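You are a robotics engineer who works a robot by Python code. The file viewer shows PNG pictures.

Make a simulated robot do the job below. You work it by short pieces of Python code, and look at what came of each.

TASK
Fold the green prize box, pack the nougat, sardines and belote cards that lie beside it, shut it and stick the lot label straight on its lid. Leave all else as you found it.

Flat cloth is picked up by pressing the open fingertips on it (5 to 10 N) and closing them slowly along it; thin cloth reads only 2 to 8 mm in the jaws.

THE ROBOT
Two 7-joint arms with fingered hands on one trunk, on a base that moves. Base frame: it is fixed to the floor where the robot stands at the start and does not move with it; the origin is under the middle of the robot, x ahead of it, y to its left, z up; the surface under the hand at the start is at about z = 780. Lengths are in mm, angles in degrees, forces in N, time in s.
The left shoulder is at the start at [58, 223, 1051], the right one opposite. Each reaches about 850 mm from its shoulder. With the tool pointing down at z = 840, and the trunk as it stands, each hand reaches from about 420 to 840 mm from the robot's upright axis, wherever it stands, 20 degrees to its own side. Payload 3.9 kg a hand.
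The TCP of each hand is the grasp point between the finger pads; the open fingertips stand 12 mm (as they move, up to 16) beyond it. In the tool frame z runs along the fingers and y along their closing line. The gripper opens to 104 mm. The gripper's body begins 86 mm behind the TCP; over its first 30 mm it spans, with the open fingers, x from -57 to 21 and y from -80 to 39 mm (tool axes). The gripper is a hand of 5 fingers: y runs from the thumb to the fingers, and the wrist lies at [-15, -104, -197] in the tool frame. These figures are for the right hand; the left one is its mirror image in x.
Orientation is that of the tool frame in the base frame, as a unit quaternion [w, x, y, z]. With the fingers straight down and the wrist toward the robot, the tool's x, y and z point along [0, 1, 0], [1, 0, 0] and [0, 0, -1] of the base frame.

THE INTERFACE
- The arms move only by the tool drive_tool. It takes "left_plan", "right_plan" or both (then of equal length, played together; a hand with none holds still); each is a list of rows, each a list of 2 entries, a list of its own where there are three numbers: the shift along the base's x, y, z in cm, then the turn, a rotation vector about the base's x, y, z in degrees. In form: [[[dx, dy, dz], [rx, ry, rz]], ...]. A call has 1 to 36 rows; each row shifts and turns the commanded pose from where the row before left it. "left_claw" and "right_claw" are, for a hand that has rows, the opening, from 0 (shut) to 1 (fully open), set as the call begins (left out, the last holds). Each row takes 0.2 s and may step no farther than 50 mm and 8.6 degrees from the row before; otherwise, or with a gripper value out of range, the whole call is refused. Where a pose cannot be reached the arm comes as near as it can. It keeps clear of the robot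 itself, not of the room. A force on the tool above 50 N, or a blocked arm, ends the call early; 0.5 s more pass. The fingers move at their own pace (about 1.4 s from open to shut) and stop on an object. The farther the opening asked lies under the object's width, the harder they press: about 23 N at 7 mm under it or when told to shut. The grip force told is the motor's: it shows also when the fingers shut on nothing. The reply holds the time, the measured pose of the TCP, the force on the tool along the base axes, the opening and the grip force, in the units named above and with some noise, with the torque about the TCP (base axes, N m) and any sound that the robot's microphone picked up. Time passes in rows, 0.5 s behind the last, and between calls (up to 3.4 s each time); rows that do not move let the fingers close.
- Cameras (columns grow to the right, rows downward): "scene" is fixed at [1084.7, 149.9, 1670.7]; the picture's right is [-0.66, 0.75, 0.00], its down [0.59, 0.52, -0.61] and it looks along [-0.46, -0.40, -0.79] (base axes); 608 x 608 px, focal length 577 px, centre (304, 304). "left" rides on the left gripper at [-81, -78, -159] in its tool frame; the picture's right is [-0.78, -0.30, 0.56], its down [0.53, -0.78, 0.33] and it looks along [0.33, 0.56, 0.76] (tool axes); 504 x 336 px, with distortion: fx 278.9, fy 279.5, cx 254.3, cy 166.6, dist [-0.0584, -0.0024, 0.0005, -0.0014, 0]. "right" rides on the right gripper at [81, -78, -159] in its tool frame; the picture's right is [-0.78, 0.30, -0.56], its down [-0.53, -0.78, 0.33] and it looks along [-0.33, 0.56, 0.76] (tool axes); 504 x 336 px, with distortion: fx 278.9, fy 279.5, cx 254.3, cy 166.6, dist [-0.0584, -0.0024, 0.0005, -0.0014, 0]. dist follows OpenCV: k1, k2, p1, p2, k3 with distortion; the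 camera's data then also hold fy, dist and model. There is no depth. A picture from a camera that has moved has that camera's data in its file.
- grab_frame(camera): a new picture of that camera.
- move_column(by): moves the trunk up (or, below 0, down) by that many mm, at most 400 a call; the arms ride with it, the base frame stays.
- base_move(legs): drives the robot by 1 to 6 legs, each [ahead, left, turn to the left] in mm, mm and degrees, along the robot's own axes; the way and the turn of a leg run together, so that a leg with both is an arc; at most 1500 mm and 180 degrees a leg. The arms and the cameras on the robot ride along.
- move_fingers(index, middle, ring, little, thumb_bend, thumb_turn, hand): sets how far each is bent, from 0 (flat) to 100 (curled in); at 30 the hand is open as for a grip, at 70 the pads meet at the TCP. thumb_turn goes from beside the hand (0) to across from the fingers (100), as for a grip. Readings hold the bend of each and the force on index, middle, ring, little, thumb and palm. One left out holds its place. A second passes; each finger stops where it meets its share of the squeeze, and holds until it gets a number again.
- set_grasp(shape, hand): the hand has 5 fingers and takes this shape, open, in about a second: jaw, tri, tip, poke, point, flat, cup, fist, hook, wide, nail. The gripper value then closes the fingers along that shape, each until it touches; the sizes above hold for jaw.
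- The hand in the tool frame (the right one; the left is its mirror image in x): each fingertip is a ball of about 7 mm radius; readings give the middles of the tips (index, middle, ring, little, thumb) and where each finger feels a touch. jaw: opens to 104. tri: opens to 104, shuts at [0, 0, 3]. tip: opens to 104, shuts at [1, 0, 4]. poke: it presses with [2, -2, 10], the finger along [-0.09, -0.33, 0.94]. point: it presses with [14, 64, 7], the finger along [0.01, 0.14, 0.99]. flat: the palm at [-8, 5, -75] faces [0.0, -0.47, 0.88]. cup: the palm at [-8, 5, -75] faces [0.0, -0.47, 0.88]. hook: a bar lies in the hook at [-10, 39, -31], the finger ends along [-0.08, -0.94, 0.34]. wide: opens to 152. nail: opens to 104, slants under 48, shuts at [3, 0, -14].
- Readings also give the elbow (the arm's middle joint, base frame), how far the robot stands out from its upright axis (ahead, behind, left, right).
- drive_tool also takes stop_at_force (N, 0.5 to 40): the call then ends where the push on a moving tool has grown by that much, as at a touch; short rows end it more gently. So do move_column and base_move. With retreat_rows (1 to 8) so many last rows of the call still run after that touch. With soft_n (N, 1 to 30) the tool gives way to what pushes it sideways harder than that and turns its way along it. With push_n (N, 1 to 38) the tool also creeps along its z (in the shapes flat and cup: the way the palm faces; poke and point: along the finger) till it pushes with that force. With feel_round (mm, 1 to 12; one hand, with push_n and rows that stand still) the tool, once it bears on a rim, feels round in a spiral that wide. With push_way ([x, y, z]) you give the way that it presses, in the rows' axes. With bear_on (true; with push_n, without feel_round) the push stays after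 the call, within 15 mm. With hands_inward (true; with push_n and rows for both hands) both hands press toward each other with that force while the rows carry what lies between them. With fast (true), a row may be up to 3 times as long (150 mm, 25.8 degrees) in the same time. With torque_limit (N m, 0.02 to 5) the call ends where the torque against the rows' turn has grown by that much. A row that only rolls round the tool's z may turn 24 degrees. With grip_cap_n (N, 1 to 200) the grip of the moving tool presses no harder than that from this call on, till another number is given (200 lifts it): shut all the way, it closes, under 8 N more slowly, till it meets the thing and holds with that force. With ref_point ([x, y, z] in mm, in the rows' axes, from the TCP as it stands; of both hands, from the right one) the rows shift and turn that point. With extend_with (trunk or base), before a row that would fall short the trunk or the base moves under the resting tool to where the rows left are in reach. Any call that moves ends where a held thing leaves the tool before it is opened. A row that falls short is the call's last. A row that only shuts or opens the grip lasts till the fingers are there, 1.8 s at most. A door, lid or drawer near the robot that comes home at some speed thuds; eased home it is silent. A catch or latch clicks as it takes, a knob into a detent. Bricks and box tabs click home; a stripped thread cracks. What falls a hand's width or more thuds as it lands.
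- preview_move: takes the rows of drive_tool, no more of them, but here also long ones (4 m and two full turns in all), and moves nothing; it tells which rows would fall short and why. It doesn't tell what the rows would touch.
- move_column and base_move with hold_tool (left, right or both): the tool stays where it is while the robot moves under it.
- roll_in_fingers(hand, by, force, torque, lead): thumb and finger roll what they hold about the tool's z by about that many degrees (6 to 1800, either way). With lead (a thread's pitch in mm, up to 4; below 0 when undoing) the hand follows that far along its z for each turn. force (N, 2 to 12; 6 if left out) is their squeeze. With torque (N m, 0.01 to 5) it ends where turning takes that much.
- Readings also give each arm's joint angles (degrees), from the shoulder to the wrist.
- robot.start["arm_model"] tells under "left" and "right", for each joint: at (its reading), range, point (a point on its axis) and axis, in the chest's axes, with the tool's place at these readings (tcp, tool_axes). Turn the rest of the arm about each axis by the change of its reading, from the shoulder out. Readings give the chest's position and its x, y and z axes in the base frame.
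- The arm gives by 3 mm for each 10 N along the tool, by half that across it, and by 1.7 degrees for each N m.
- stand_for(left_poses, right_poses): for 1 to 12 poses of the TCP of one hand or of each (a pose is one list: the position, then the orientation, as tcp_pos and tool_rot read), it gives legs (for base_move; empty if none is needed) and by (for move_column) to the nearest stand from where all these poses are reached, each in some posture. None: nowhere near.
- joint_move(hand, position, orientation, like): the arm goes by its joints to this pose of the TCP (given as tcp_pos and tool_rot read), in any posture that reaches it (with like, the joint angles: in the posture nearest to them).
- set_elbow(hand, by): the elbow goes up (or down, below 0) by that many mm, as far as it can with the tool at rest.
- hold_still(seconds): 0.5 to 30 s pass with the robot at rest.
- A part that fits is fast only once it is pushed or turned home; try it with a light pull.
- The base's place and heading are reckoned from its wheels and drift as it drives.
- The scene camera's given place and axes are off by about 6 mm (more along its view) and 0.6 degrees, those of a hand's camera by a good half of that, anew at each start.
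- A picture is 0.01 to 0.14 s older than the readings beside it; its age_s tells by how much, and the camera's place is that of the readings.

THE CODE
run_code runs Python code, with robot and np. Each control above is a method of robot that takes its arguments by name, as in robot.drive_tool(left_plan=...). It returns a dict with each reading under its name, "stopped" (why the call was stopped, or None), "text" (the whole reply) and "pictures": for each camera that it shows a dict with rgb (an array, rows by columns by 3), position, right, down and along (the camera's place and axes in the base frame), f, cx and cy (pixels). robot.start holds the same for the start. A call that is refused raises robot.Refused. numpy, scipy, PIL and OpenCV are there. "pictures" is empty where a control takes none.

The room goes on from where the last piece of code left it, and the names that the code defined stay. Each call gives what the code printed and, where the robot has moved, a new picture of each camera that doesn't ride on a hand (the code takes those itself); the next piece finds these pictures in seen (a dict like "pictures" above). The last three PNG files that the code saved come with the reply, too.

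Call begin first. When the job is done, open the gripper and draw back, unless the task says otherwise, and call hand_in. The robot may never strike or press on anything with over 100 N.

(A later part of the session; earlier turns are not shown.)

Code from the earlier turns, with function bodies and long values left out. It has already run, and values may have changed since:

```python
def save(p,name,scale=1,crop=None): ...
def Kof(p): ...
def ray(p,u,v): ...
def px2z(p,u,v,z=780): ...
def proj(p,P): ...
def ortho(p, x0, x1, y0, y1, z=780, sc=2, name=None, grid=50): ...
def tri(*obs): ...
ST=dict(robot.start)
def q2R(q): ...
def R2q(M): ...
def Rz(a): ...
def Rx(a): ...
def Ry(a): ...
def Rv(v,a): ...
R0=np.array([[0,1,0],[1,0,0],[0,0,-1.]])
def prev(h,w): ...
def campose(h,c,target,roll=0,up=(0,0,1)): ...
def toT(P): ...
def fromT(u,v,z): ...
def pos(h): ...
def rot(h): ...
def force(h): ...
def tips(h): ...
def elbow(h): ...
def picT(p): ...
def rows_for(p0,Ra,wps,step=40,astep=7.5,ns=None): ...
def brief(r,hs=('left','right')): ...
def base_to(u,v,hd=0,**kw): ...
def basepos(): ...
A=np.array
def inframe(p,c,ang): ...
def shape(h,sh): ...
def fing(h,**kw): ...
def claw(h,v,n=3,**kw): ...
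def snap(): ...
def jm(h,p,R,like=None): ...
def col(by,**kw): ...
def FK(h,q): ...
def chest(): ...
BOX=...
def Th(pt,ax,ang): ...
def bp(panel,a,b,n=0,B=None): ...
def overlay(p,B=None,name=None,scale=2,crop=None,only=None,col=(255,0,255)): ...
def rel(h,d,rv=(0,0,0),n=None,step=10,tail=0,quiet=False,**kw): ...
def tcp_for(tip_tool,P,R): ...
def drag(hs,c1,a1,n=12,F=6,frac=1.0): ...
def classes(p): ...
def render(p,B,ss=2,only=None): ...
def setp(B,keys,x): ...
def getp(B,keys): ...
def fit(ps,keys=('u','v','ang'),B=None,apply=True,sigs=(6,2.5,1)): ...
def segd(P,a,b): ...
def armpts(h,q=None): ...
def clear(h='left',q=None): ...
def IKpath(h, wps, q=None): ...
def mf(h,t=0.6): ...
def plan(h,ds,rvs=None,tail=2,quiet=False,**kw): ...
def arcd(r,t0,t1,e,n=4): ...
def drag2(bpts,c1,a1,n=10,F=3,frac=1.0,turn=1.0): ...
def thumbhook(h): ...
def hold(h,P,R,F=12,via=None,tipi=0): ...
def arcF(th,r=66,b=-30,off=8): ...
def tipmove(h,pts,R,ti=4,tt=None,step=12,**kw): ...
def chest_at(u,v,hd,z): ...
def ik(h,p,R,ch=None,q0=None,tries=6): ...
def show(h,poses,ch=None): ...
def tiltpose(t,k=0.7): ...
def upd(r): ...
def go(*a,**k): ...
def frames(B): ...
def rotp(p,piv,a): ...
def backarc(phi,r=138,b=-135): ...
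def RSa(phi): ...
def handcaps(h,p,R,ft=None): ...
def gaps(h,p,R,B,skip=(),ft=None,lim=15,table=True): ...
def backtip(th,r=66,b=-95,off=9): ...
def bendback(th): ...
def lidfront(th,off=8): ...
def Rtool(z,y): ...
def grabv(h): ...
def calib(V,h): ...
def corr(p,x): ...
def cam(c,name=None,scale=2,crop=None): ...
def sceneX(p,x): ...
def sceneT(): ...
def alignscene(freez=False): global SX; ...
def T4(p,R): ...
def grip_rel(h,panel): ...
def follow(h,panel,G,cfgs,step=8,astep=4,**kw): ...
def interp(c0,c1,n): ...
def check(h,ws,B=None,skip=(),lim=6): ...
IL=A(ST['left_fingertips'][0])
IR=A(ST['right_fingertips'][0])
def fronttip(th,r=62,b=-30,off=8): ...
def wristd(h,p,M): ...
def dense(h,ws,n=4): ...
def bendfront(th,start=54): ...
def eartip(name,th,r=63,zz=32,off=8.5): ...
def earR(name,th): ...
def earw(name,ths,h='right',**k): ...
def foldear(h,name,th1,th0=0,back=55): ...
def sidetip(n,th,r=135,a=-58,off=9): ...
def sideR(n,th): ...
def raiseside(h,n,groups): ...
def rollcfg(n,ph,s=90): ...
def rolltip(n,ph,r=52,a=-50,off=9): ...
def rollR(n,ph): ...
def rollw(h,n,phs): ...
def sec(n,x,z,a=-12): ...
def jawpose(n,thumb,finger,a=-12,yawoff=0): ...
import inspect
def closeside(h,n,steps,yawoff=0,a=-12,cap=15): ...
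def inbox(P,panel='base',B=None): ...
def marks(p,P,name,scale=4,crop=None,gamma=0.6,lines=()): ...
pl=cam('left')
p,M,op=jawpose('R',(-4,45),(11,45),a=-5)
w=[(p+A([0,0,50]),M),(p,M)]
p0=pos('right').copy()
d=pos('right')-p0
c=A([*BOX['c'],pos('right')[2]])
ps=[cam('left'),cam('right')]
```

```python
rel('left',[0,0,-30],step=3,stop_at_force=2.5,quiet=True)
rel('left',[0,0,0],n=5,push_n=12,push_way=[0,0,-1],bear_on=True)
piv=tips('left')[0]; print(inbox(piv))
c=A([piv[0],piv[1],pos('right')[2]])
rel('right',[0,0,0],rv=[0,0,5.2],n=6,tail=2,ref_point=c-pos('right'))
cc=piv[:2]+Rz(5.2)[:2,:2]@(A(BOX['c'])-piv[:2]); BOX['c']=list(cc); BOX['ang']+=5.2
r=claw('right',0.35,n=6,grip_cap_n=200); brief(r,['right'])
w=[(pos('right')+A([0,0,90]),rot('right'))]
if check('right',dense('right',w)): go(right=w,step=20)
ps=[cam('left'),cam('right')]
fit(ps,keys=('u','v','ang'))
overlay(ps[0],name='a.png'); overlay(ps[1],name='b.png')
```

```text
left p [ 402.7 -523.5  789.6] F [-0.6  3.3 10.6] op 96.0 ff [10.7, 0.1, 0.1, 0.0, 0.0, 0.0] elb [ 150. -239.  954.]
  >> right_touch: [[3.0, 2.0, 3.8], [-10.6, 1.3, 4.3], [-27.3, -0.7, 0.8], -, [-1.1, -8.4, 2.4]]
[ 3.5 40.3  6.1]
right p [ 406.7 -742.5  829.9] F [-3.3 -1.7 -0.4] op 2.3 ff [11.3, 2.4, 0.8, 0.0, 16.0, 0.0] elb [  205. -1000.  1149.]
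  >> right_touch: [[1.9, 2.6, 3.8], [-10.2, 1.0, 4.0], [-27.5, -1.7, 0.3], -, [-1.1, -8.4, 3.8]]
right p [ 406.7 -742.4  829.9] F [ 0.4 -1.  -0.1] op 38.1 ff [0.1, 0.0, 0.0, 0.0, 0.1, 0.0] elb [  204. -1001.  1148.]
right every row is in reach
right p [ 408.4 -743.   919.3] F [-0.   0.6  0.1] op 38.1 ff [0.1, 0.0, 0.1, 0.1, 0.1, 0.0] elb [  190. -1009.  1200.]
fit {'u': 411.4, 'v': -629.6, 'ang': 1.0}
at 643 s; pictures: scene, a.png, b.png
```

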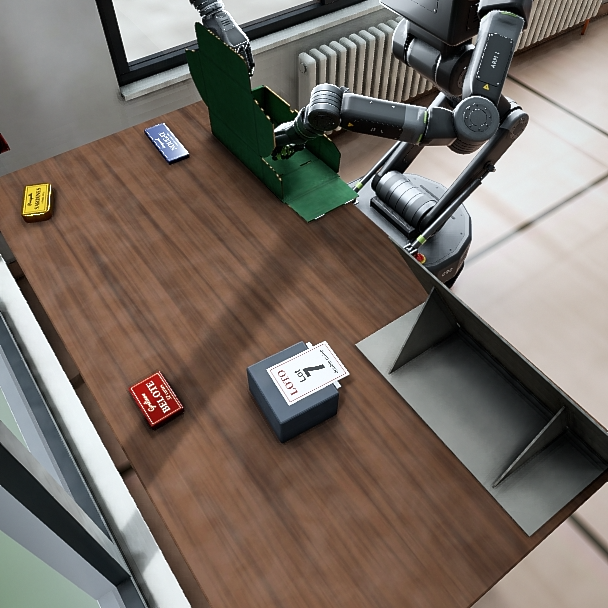

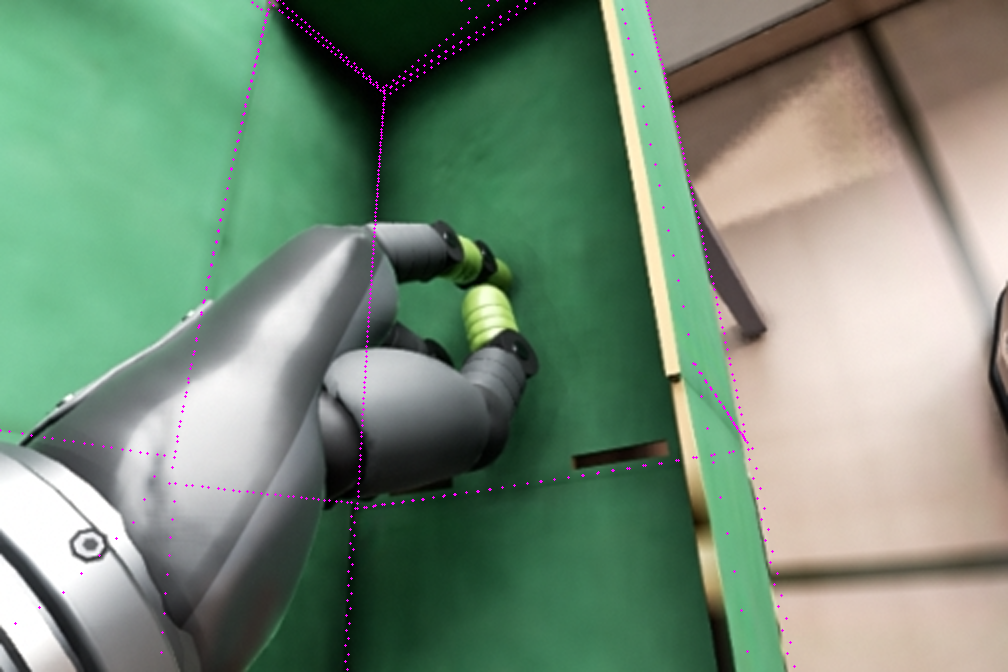

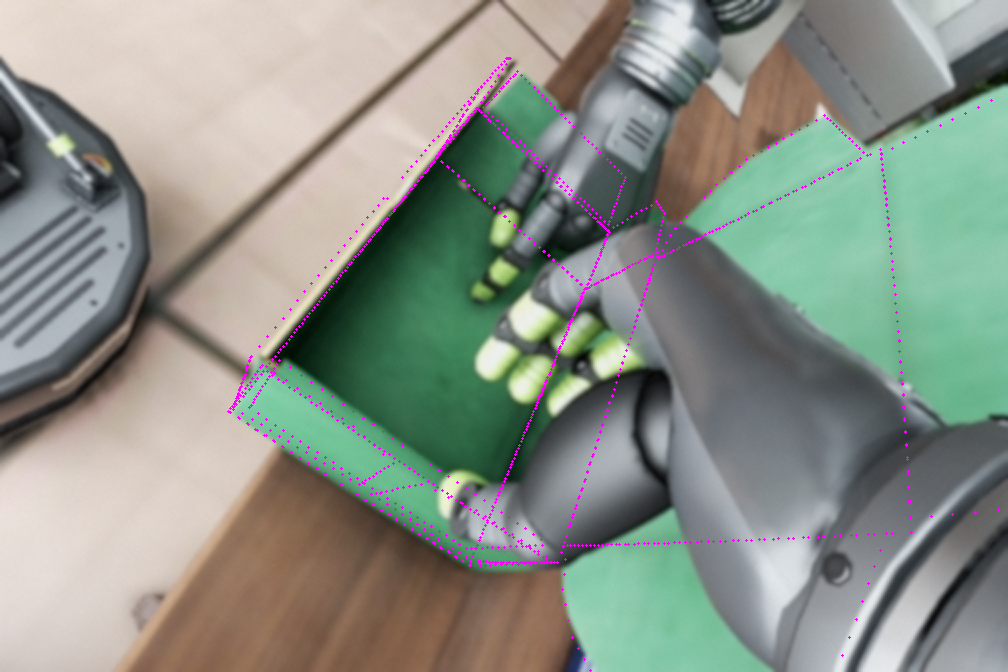

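```python
alignscene()
BOX['front']=87
shape('right','point')
print(ST['right_fingertips'])
for yaw in (68,72,76):
  for a_,b_ in ((8,-30),(8,-40)):
    RH=Rz(BOX['ang']+yaw)@Ry(3)@R0
    p=tcp_for(IR,bp('base',a_,b_,8),RH)
    print(yaw,a_,b_,gaps('right',p,RH,BOX,skip=('base',),lim=22,table=False),wristd('right',p,RH))
pl=cam('left')
for px in [(335,36),(400,12)]: print(px2z(pl,*px,780.5))
```

```text
scene corr [-2.  -4.1 -2.1  0.5]
[[13.8, 62.5, 0.5], [-9.8, -8.0, -51.8], [-25.6, -10.8, -60.8], [-37.1, -10.0, -62.0], [18.3, 35.6, -27.8]]
68 8 -30 [('eFR', 'th_a', 10), ('eBR', 'f3b', -5), ('sR', 'f3b', -2), ('r1R', 'f3b', -4), ('r2R', 'f3b', -7)] 494
68 8 -40 [('eFR', 'th_a', 3), ('eBR', 'f2b', -7), ('sR', 'f3b', -6), ('r1R', 'th_a', -7), ('r2R', 'f2b', -8)] 494
72 8 -30 [('lid', 'palm3', 21), ('eFR', 'th_a', 11), ('eBR', 'f3b', -3), ('sR', 'f3b', -1), ('r1R', 'f3b', -4), ('r2R', 'f3b', -6)] 505
72 8 -40 [('lid', 'palm3', 21), ('eFR', 'th_a', 4), ('eBR', 'f2b', -8), ('sR', 'f2b', -6), ('r1R', 'th_a', -8), ('r2R', 'th_a', -8), ('fR', 'palm3', 22)] 504
76 8 -30 [('back', 'palm3', 20), ('lid', 'palm3', 17), ('eFR', 'th_a', 11), ('eBR', 'f3b', -1), ('sR', 'f3b', 1), ('r1R', 'f3b', -4), ('r2R', 'f3b', -4)] 515
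76 8 -40 [('back', 'palm3', 20), ('lid', 'palm3', 17), ('eFR', 'th_a', 4), ('eBR', 'f3b', -7), ('sR', 'f3b', -5), ('r1R', 'th_a', -9), ('r2R', 'th_a', -9), ('fR', 'palm3', 18)] 515
[ 330.3 -658.2  780.5]
[ 283.  -652.9  780.5]
at 645 s; pictures: scene
```

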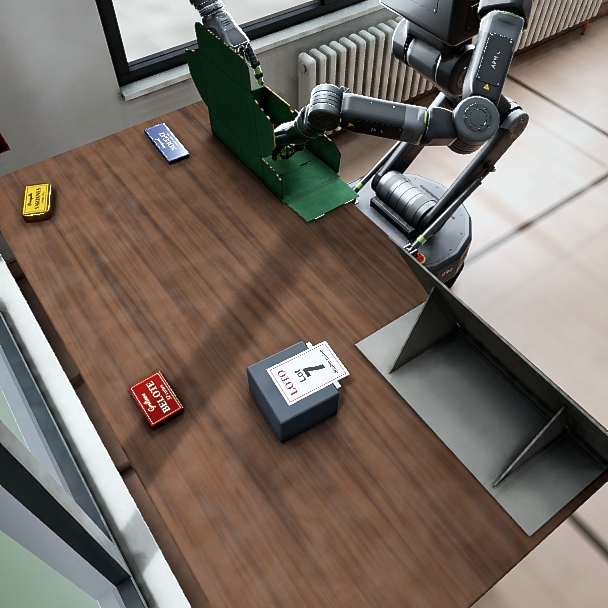

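```python
for yaw in (65,72):
 for pit in (3,12,20):
  for a_,b_ in ((8,-5),(8,-18)):
    RH=Rz(BOX['ang']+yaw)@Ry(pit)@R0
    p=tcp_for(IR,bp('base',a_,b_,8),RH)
    g=gaps('right',p,RH,BOX,skip=('base',),lim=30,table=False)
    print(yaw,pit,a_,b_,sorted(g,key=lambda x:x[2])[:3],wristd('right',p,RH))
w=[(pos('left')+A([0,0,40]),rot('left')),(pos('left')+A([-10,70,110]),rot('left'))]
if check('left',dense('left',w),skip=('base',)): go(left=w,step=20)
```

```text
65 3 8 -5 [('r1R', 'f3b', 14), ('r2R', 'f3b', 14), ('eBR', 'f3b', 19)] 488
65 3 8 -18 [('r2R', 'f3b', 1), ('r1R', 'f3b', 2), ('eBR', 'f3b', 6)] 487
65 12 8 -5 [('lid', 'palm3', 24), ('r1R', 'f3b', 24), ('r2R', 'f3b', 24)] 501
65 12 8 -18 [('r1R', 'f3b', 12), ('r2R', 'f3b', 12), ('eBR', 'f3b', 17)] 499
65 20 8 -5 [('lid', 'palm3', 18), ('back', 'f3a', 24)] 516
65 20 8 -18 [('lid', 'palm3', 18), ('back', 'f3a', 24), ('r1R', 'f3b', 24)] 514
72 3 8 -5 [('r1R', 'f3b', 17), ('r2R', 'f3b', 17), ('lid', 'palm3', 21)] 506
72 3 8 -18 [('r1R', 'f3b', 4), ('r2R', 'f3b', 4), ('eBR', 'f3b', 9)] 505
72 12 8 -5 [('lid', 'palm3', 17), ('back', 'f3a', 22), ('r1R', 'f3b', 27)] 515
72 12 8 -18 [('r1R', 'f3b', 15), ('r2R', 'f3b', 15), ('lid', 'palm3', 17)] 513
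72 20 8 -5 [('lid', 'palm3', 13), ('back', 'f3a', 19)] 527
72 20 8 -18 [('lid', 'palm3', 13), ('back', 'f3a', 19), ('r1R', 'f3b', 27)] 525
left every row is in reach
left p [ 391.1 -452.7  890.8] F [0.2 0.1 0.2] op 0.0 ff [0.1, 0.1, 0.0, 0.1, 0.0, 0.0] elb [ 139. -193. 1004.]
  off target left [-3.9  4.2 -7.4] 2.1
at 647 s; pictures: scene
```

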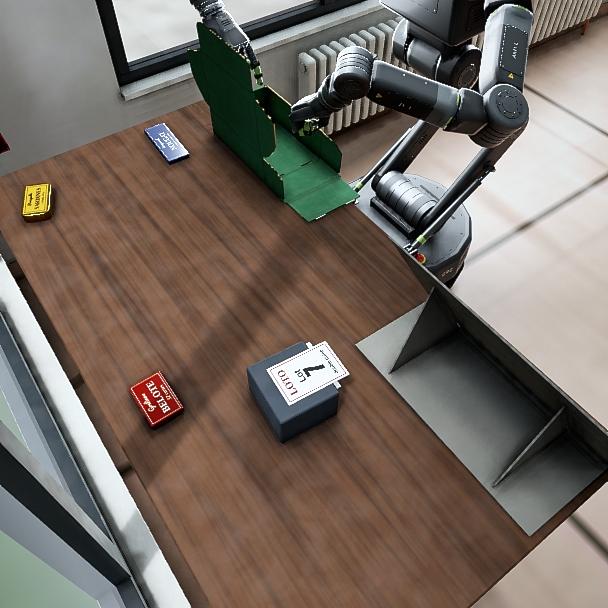

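```python
print(ST['left_fingertips'],ST['left_shape'],IL)
RHR=Rz(BOX['ang']+65)@Ry(12)@R0
P=bp('base',8,-14,8)
via=[(tcp_for(IR,P+A([0,0,115]),RHR),RHR)]
if check('right',dense('right',via+[(tcp_for(IR,P+A([0,0,5]),RHR),RHR)]),skip=('base',)):
    hold('right',P,RHR,15,via=via)
ps=[cam('left'),cam('right')]
fit(ps,keys=('u','v','ang','eBL','eFL'))
overlay(ps[0],name='a.png'); overlay(ps[1],name='b.png')
```

```text
[[-13.4, 62.1, 0.0], [9.8, -7.9, -57.5], [25.5, -10.1, -63.1], [37.5, -9.4, -66.8], [-17.8, 30.2, -26.8]] point [-13.5  62.8  -0.3]
right every row is in reach
right p [ 409.2 -703.5  800.2] F [-3.1 -4.  13.5] op 95.8 ff [13.7, 0.1, 0.0, 0.0, 0.0, 0.0] elb [ 219. -938. 1199.]
  >> right_still pressing with: 15
  >> right_touch: [[12.5, 68.1, 5.1], -, -, -, -]
hold tip [ 420.7 -642.7  788.6] board 364
fit {'u': 409.7, 'v': -629.1, 'ang': 0.1, 'eBL': 1.1, 'eFL': -2.3}
at 652 s; pictures: scene, a.png, b.png
```

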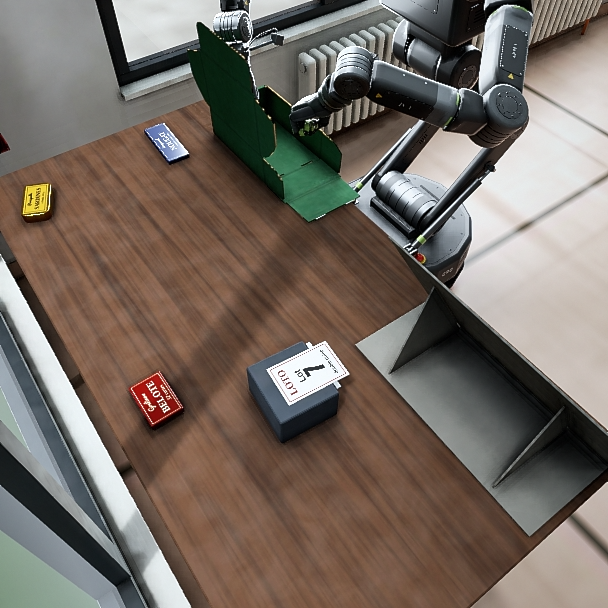

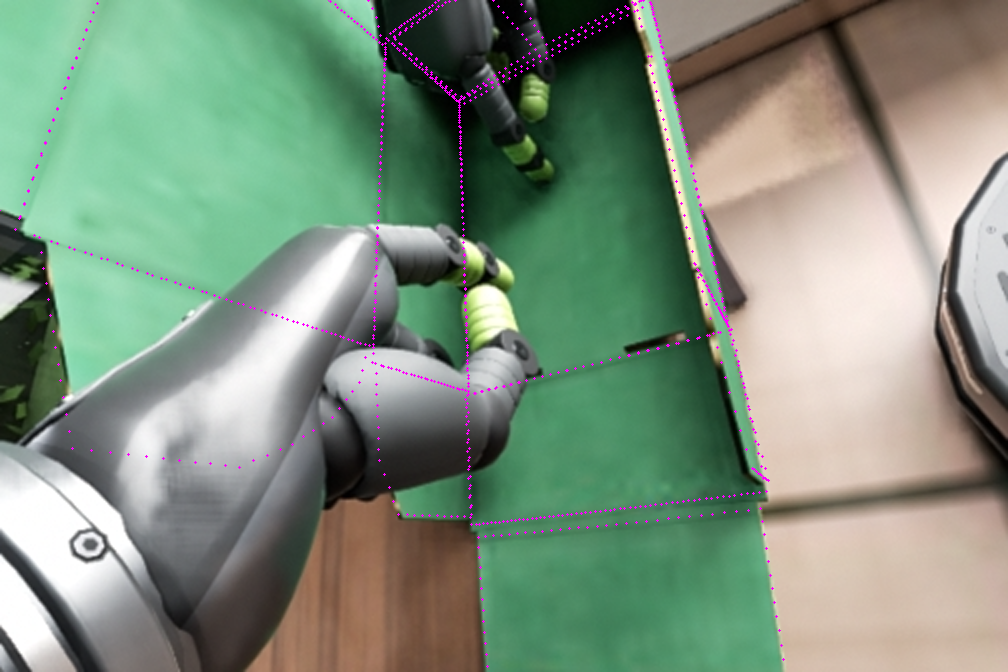

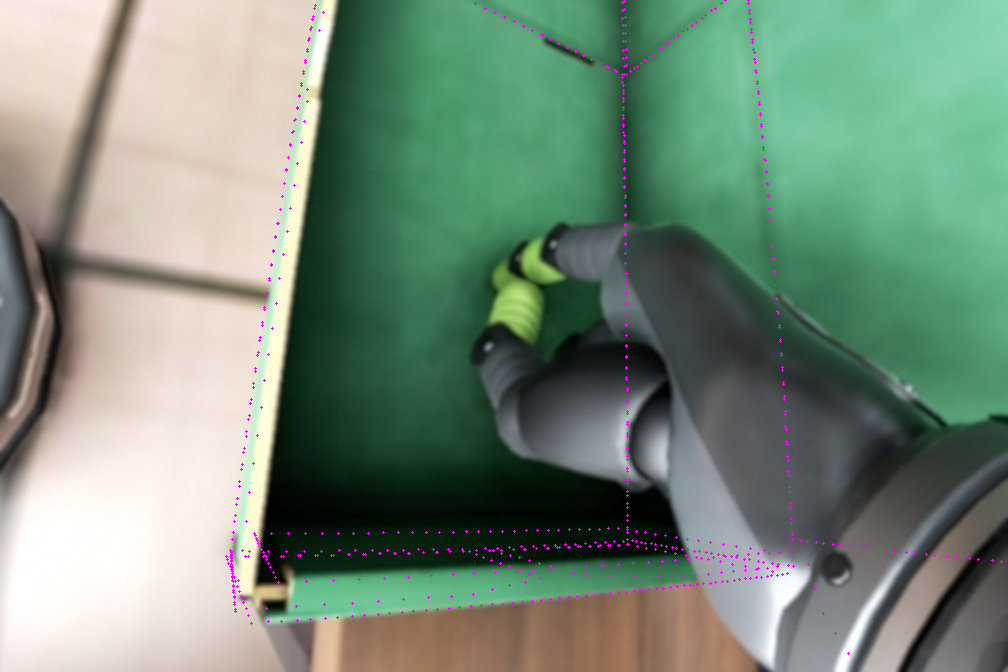

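```python
fit(ps,keys=('u','v','ang','front','back'))
BOX['eFL']=0;BOX['eBL']=1
marks(ps[1],[],'a.png',4,(110,220,370,320),gamma=0.4)
h='left'
name='eBL'
Rb=earR(name,0)
t0=eartip(name,0,off=16); print(t0, inbox(t0))
t_out=t0+Rz(BOX['ang'])@A([0,55,15])
t_hi=bp('base',40,250,120)
w=[(tcp_for(IL,t_hi,Rb),Rb),(tcp_for(IL,t_out,Rb),Rb),(tcp_for(IL,t0,Rb),Rb)]
ok=check(h,dense(h,w))
ths=list(range(0,116,12))+[115]
W=[earw(name,[t],h,r=float(np.interp(t,[0,40],[64,60])))[0] for t in ths]
check(h,w+W,B=[BOX]*3+[dict(BOX,eBL=t) for t in ths],lim=5)
print([wristd(h,*x) for x in w+W])
```

```text
fit {'u': 409.3, 'v': -629.2, 'ang': -0.0, 'front': 100.8, 'back': 85.9}
[ 506.7 -448.3  811.8] [ 97.2 181.   30.8]
left every row is in reach
  wp 3 [('eBL', 'f0b', -2)]
  wp 4 [('eBL', 'f0b', 0)]
  wp 5 [('eBL', 'f0b', 1)]
  wp 6 [('eBL', 'f0b', 2)]
  wp 7 [('eBL', 'f0b', 2)]
  wp 8 [('eBL', 'f0b', 2)]
  wp 9 [('eBL', 'f0b', 2)]
  wp 10 [('eBL', 'f0b', 2)]
  wp 11 [('eBL', 'f0b', 1)]
  wp 12 [('eBL', 'f0b', 1)]
  wp 13 [('eBL', 'f0b', 1)]
left every row is in reach
[569, 630, 616, 610, 600, 591, 582, 575, 568, 551, 537, 524, 514, 510]
at 652 s; pictures: scene, a.png
```

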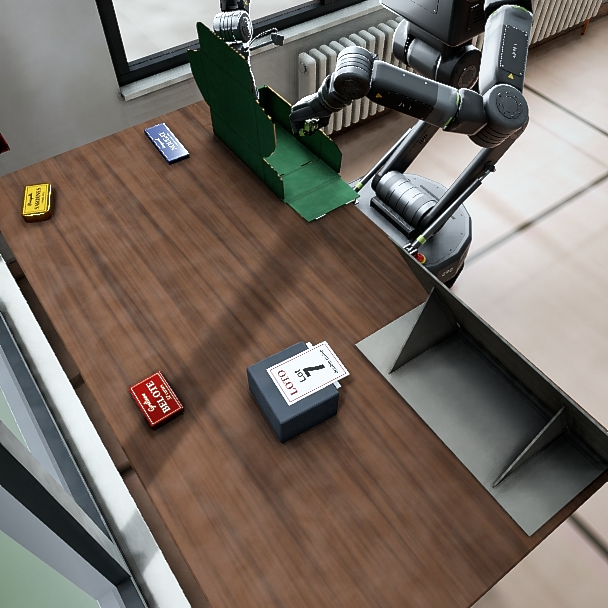

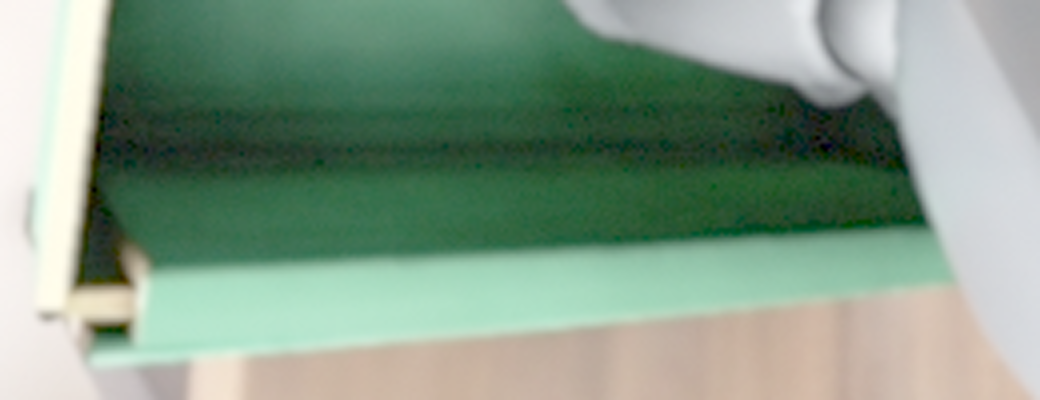

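```python
BOX['front']=88; BOX['back']=86.3
go(left=w,step=20)
overlay(cam('left'),name='b.png')
print(force('right'))
ps=foldear('left','eBL',115)
ps=foldear('left','eBL',115,th0=72)
BOX['eBL']=84
overlay(ps[0],name='c.png')
```

```text
left p [ 506.4 -388.   792.8] F [ 0.6 -0.7 -0.4] op 0.0 ff [0.1, 0.1, 0.0, 0.0, 0.0, 0.1] elb [ 182. -267.  986.]
  >> right_still pressing with: 15
  >> right_touch: [[12.5, 71.2, 3.6], -, -, -, -]
[-3.3 -4.9 14.5]
[ 0.9  0.7 -0.2] [[-19.4, 67.7, 4.3], None, None, None, None]
[-0.6  0.6 -0.3] [[-10.3, 70.2, 4.4], None, None, None, None]
[0.5 0.3 0.2] None
[-0.   0.3 -0.4] None
[-0.3  0.5 -0.5] [[-10.6, 69.1, 5.6], None, None, None, None]
[-0.1 -0.4  0. ] None
at 675 s; pictures: scene, b.png, a.png, c.png
```

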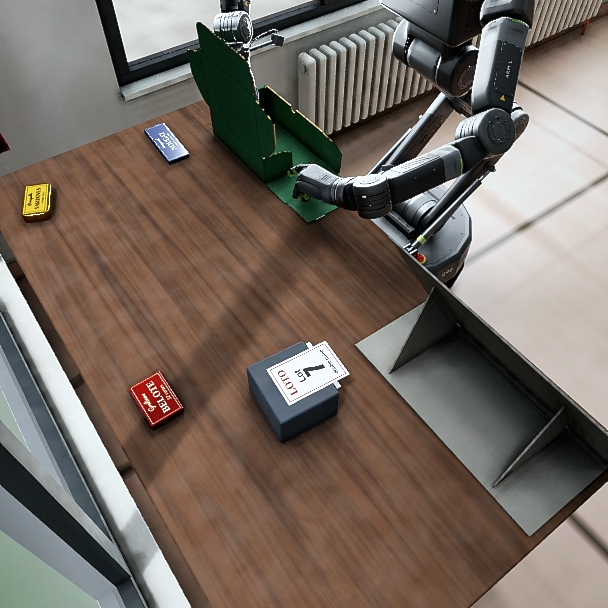

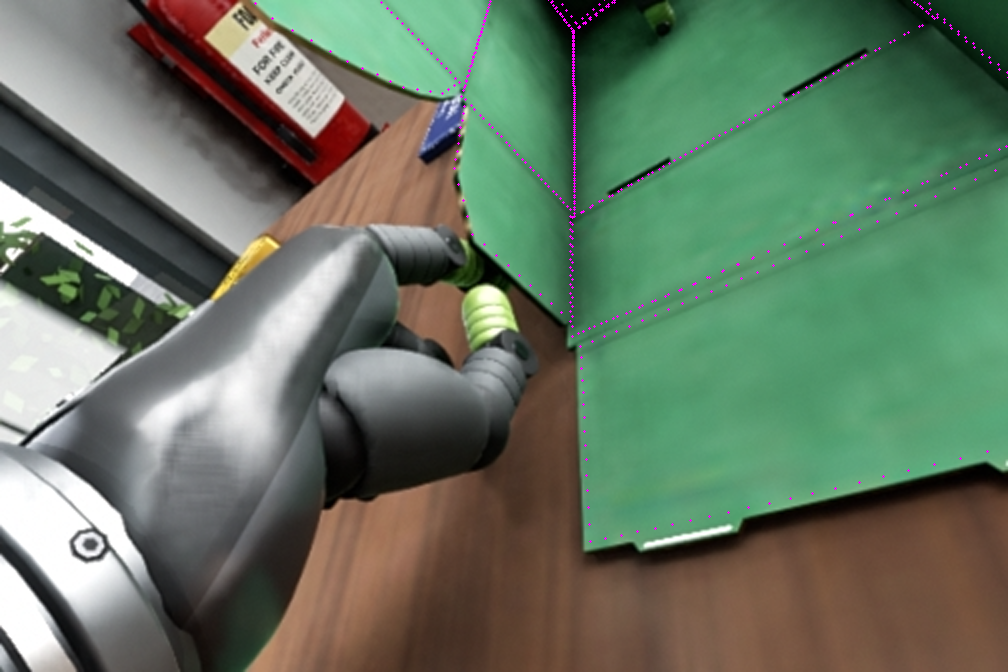

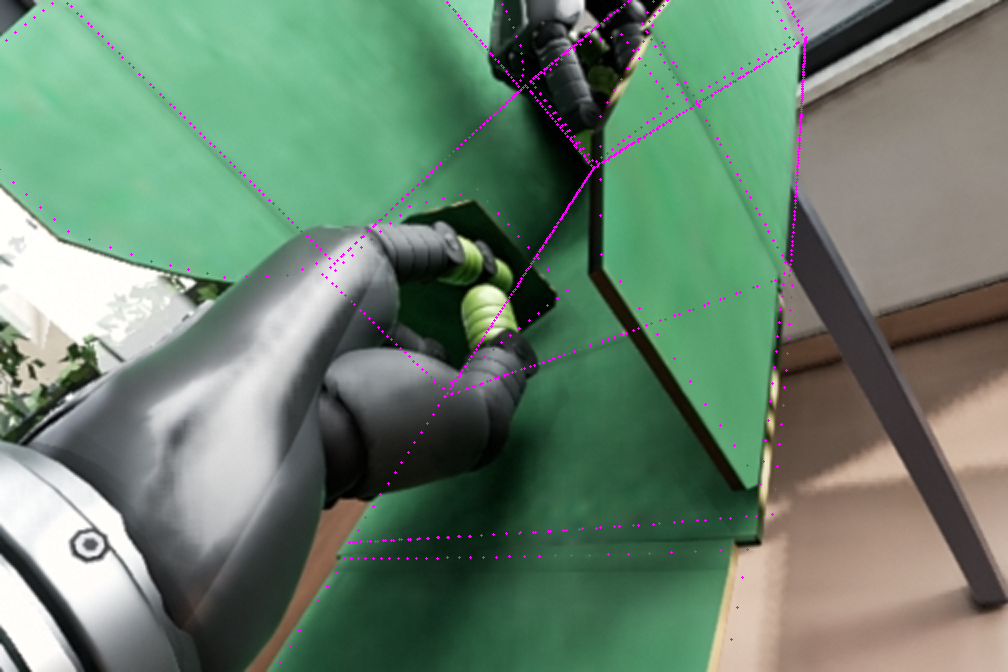

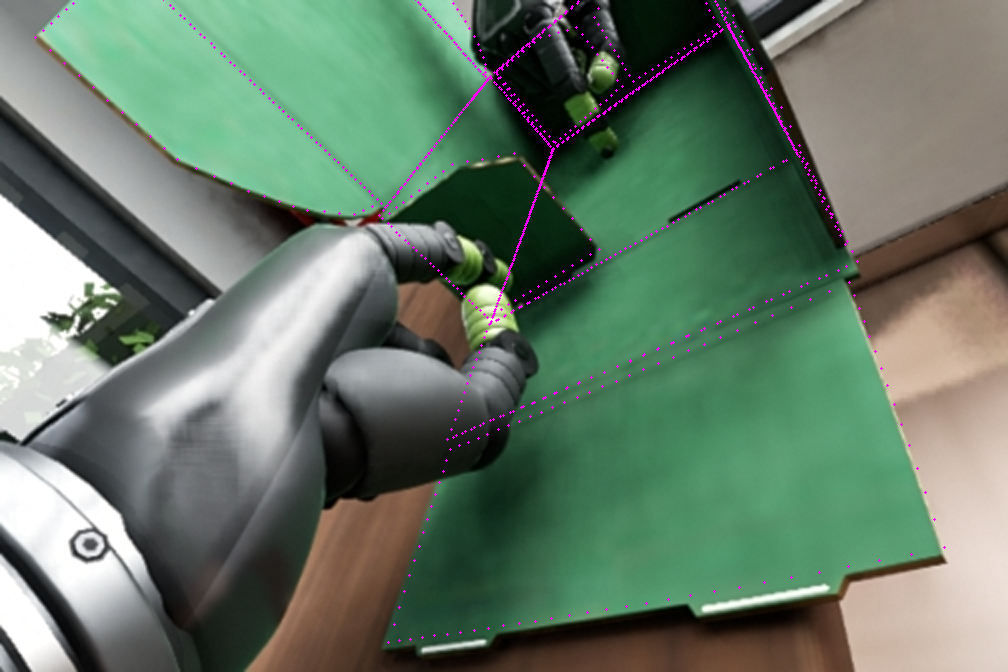

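```python
name='eFL'; Rb=earR(name,0)
t0=eartip(name,0,off=18); print(t0,inbox(t0))
Rm=Rz(-50)@Ry(-28)@R0
w=[(tcp_for(IL,bp('base',20,225,70),rot(h)),rot(h)),(tcp_for(IL,bp('base',-20,240,120),Rm),Rm),(tcp_for(IL,bp('base',-112,215,105),Rb),Rb),(tcp_for(IL,bp('base',-112,190,45),Rb),Rb),(tcp_for(IL,t0,Rb),Rb)]
ok=check(h,dense(h,w))
W=[earw(name,[t],h,r=float(np.interp(t,[0,40],[64,60])))[0] for t in ths]
ok2=check(h,w+W,B=[BOX]*len(w)+[dict(BOX,eFL=t) for t in ths],lim=5,skip=('eFL',))
print([wristd(h,*x) for x in w+W])
if ok and ok2:
    go(left=w,step=20)
    overlay(cam('left'),name='b.png')
```

```text
[ 311.3 -448.2  812.4] [-98.1 181.   31.4]
left every row is in reach
left every row is in reach
[568, 421, 256, 286, 302, 308, 332, 357, 382, 408, 433, 457, 480, 501, 520, 530]
left p [ 268.  -413.2  781. ] F [0.1 0.1 0.5] op 95.7 ff [0.1, 0.1, 0.0, 0.1, 0.1, 0.1] elb [-149. -158.  912.]
  >> right_still pressing with: 15
  >> right_touch: [[13.9, 67.7, 4.3], -, -, -, -]
at 680 s; pictures: scene, b.png
```

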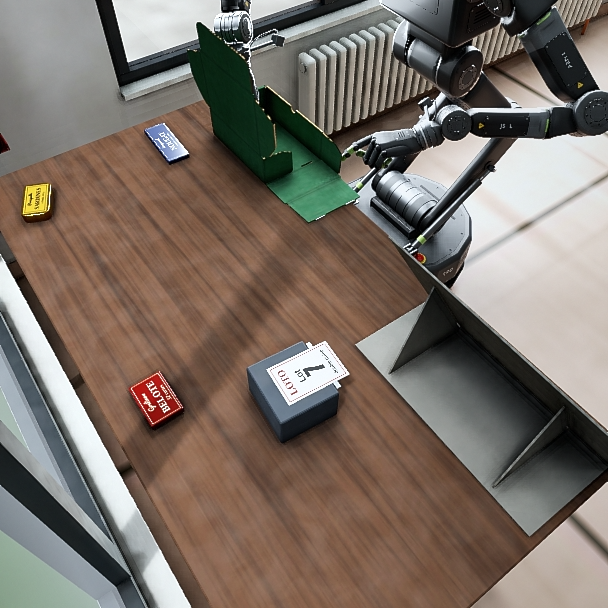

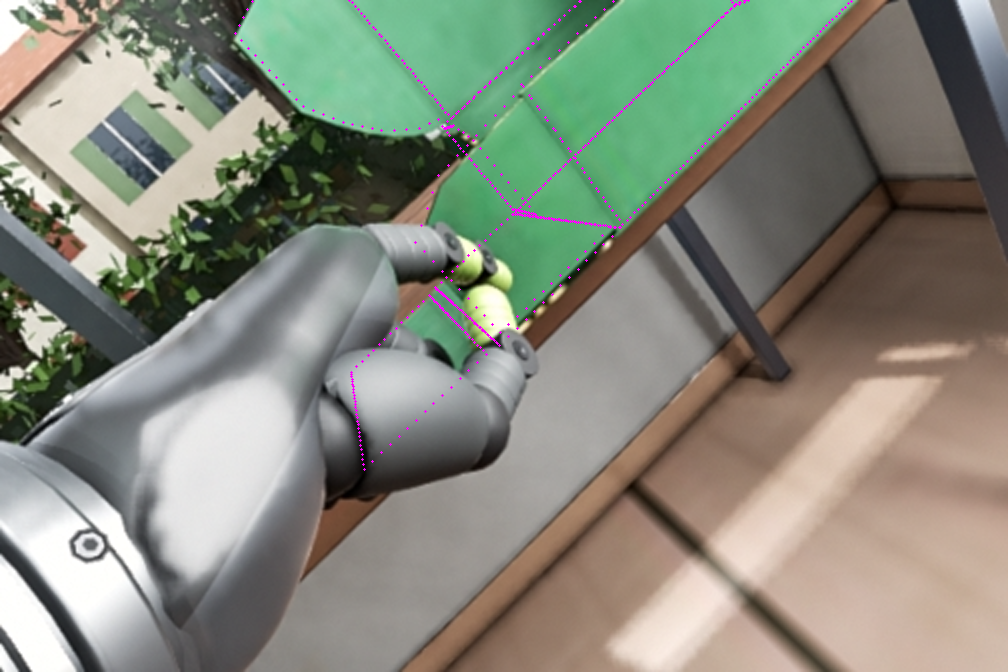

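```python
ps=foldear('left','eFL',115)
ps=foldear('left','eFL',115,th0=72)
BOX['eFL']=84
overlay(ps[0],name='c.png'); print(force('right'))
```

```text
[-0.2  0.5 -0. ] [[-10.1, 68.8, 4.8], None, None, None, None]
[ 0.3  0.8 -0.1] [[-18.2, 69.5, 5.1], None, None, None, None]
[-0.2 -0.1 -0.1] None
  off target left [2.5 2.8 0.5] 0.2
[ 0.3  0.4 -0.5] None
[ 0.   0.6 -0.2] [[-18.9, 67.4, 5.1], None, None, None, None]
[-0.1  0.3  0.2] None
[-1.2 -2.1 15.9]
at 699 s; pictures: scene, a.png, c.png
```

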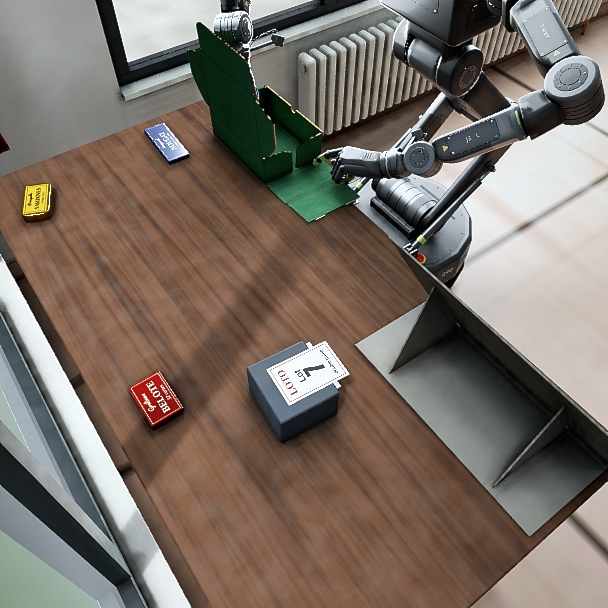

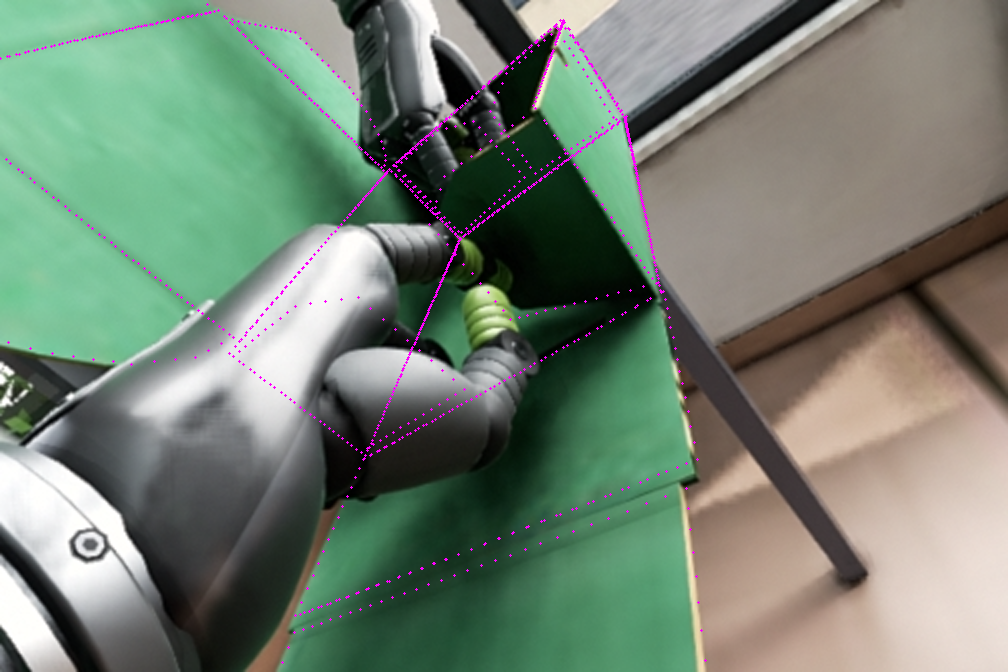

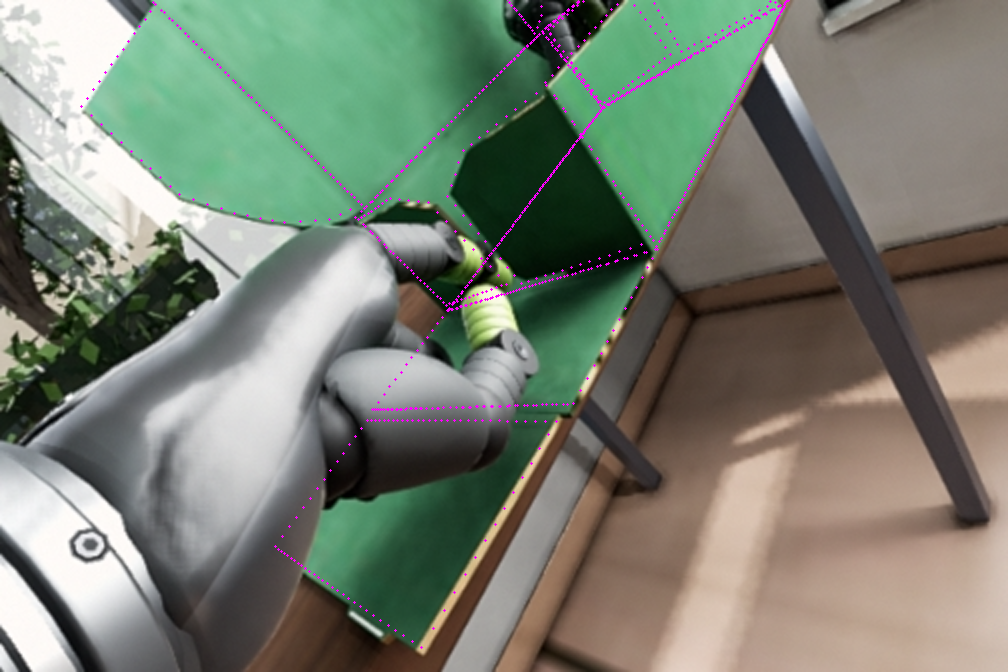

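```python
n='L'; Rs=sideR(n,0)
w=[(tcp_for(IL,bp('base',-60,215,50),rot(h)),rot(h)),(tcp_for(IL,bp('base',-105,255,45),Rs),Rs)]
w2=[(tcp_for(IL,bp('base',-105,255,-19),Rs),Rs),(tcp_for(IL,sidetip(n,0,a=-62,off=19),Rs),Rs)]
ok=check(h,dense(h,w+w2),lim=8)
print([wristd(h,*x) for x in w+w2])
ths2=[0,8,16,25,35,45,55,65,75,85]
W=[(tcp_for(IL,sidetip(n,t,a=np.interp(t,[0,25],[-62,-58])),sideR(n,t)),sideR(n,t)) for t in ths2]
ok2=check(h,w+w2+W,B=[BOX]*4+[dict(BOX,sL=t) for t in ths2],lim=5)
print([wristd(h,*x) for x in W])
if ok:
    go(left=w[:1],step=20,quiet=True); pe=cam('left')
    go(left=w[1:],step=20)
    overlay(pe,name='a.png'); overlay(cam('left'),name='b.png')
```

```text
wp 15 [('r2L', 'f0b', 4)]
left every row is in reach
[419, 334, 391, 408]
  wp 3 [('r2L', 'f0b', 4)]
  wp 4 [('r2L', 'f0b', -5)]
  wp 5 [('r2L', 'f0b', -5)]
  wp 6 [('r2L', 'f0b', -5)]
  wp 7 [('r2L', 'f0b', -4)]
  wp 8 [('r2L', 'f0b', -2)]
  wp 9 [('r2L', 'f0b', 0)]
  wp 10 [('r2L', 'f0b', 0)]
  wp 11 [('r2L', 'f0b', 0)]
  wp 12 [('r2L', 'f0b', 0)]
  wp 13 [('r2L', 'f0b', 0)]
left every row is in reach
[400, 386, 373, 360, 347, 337, 329, 325, 323, 325]
left p [ 264.8 -353.9  780.5] F [-0.6 -0.1 -0.3] op 0.0 ff [0.0, 0.1, 0.0, 0.1, 0.0, 0.0] elb [ -39.  -86. 1029.]
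  >> right_still pressing with: 15
  >> right_touch: [[14.3, 67.7, 4.9], -, -, -, -]
at 703 s; pictures: scene, a.png, b.png
```

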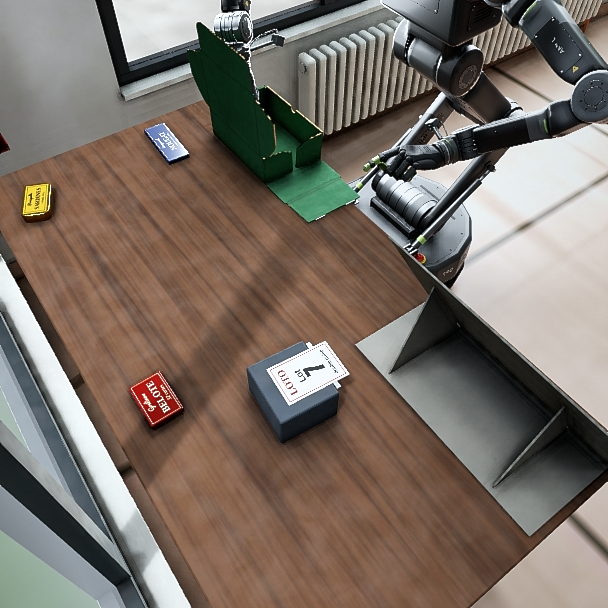

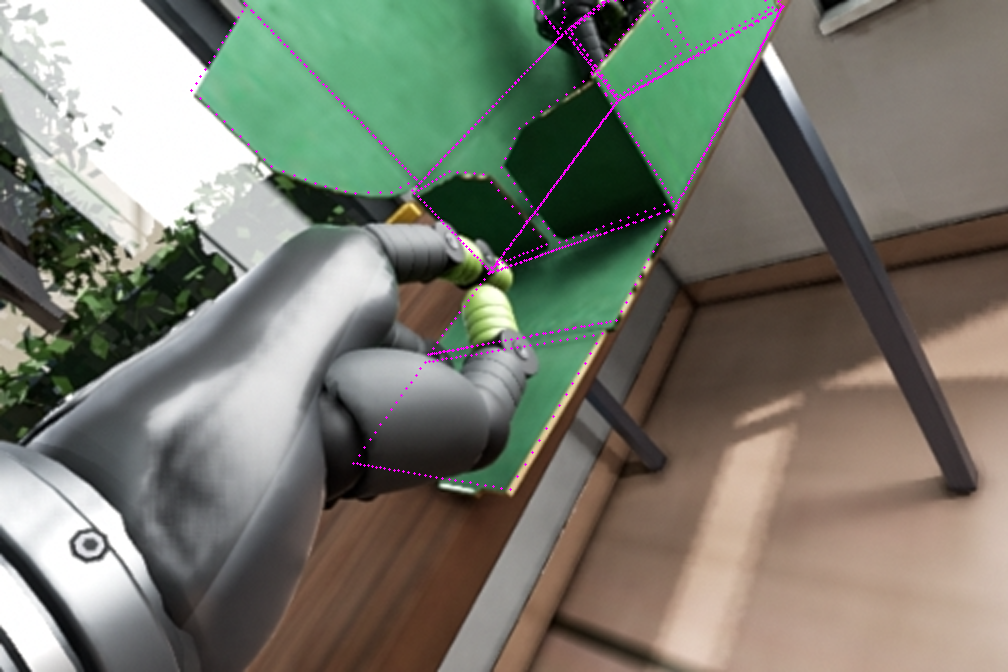

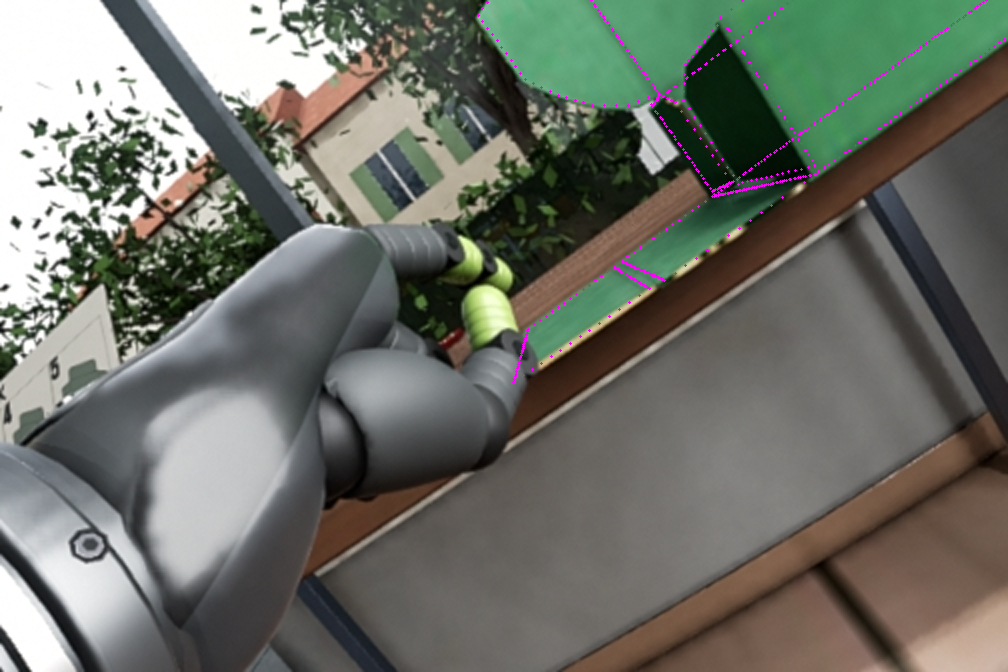

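```python
go(left=w2[:1],step=15,quiet=True)
pe=cam('left','b.png')
r=go(left=w2[1:],step=6,stop_at_force=3)
print(inbox(tips('left')[0]))
if not r['stopped']:
    for g in ([0,1,2,3],[4,5,6],[7,8,9]):
        go(left=[W[i] for i in g],step=9,astep=4,quiet=True,tail=1); print(ths2[g[-1]],mf(h),ST.get(h+'_touch'),force('right'))
    BOX['sL']=85
    overlay(cam('left'),name='a.png'); overlay(cam('right'),name='c.png')
```

```text
left p [ 307.3 -355.4  713.7] F [-0.3  0.2  0.6] op 0.0 ff [0.0, 0.0, 0.1, 0.0, 0.1, 0.1] elb [ -11. -114.  983.]
  >> right_still pressing with: 15
  >> right_touch: [[14.1, 68.3, 5.3], -, -, -, -]
[-62.4 252.5 -20.7]
25 [-0.4  0.6 -0.8] [[-17.5, 65.6, -22.8], None, None, None, None] [-0.3 -1.4 14.2]
55 [ 0.2  0.6 -0.4] [[-19.2, 68.3, -2.8], None, None, None, None] [-0.  -1.6 15.9]
85 [-0.3  0.8  0.1] [[-18.9, 68.3, 5.0], None, None, None, None] [ 0.3 -1.3 15. ]
at 716 s; pictures: scene, b.png, a.png, c.png
```

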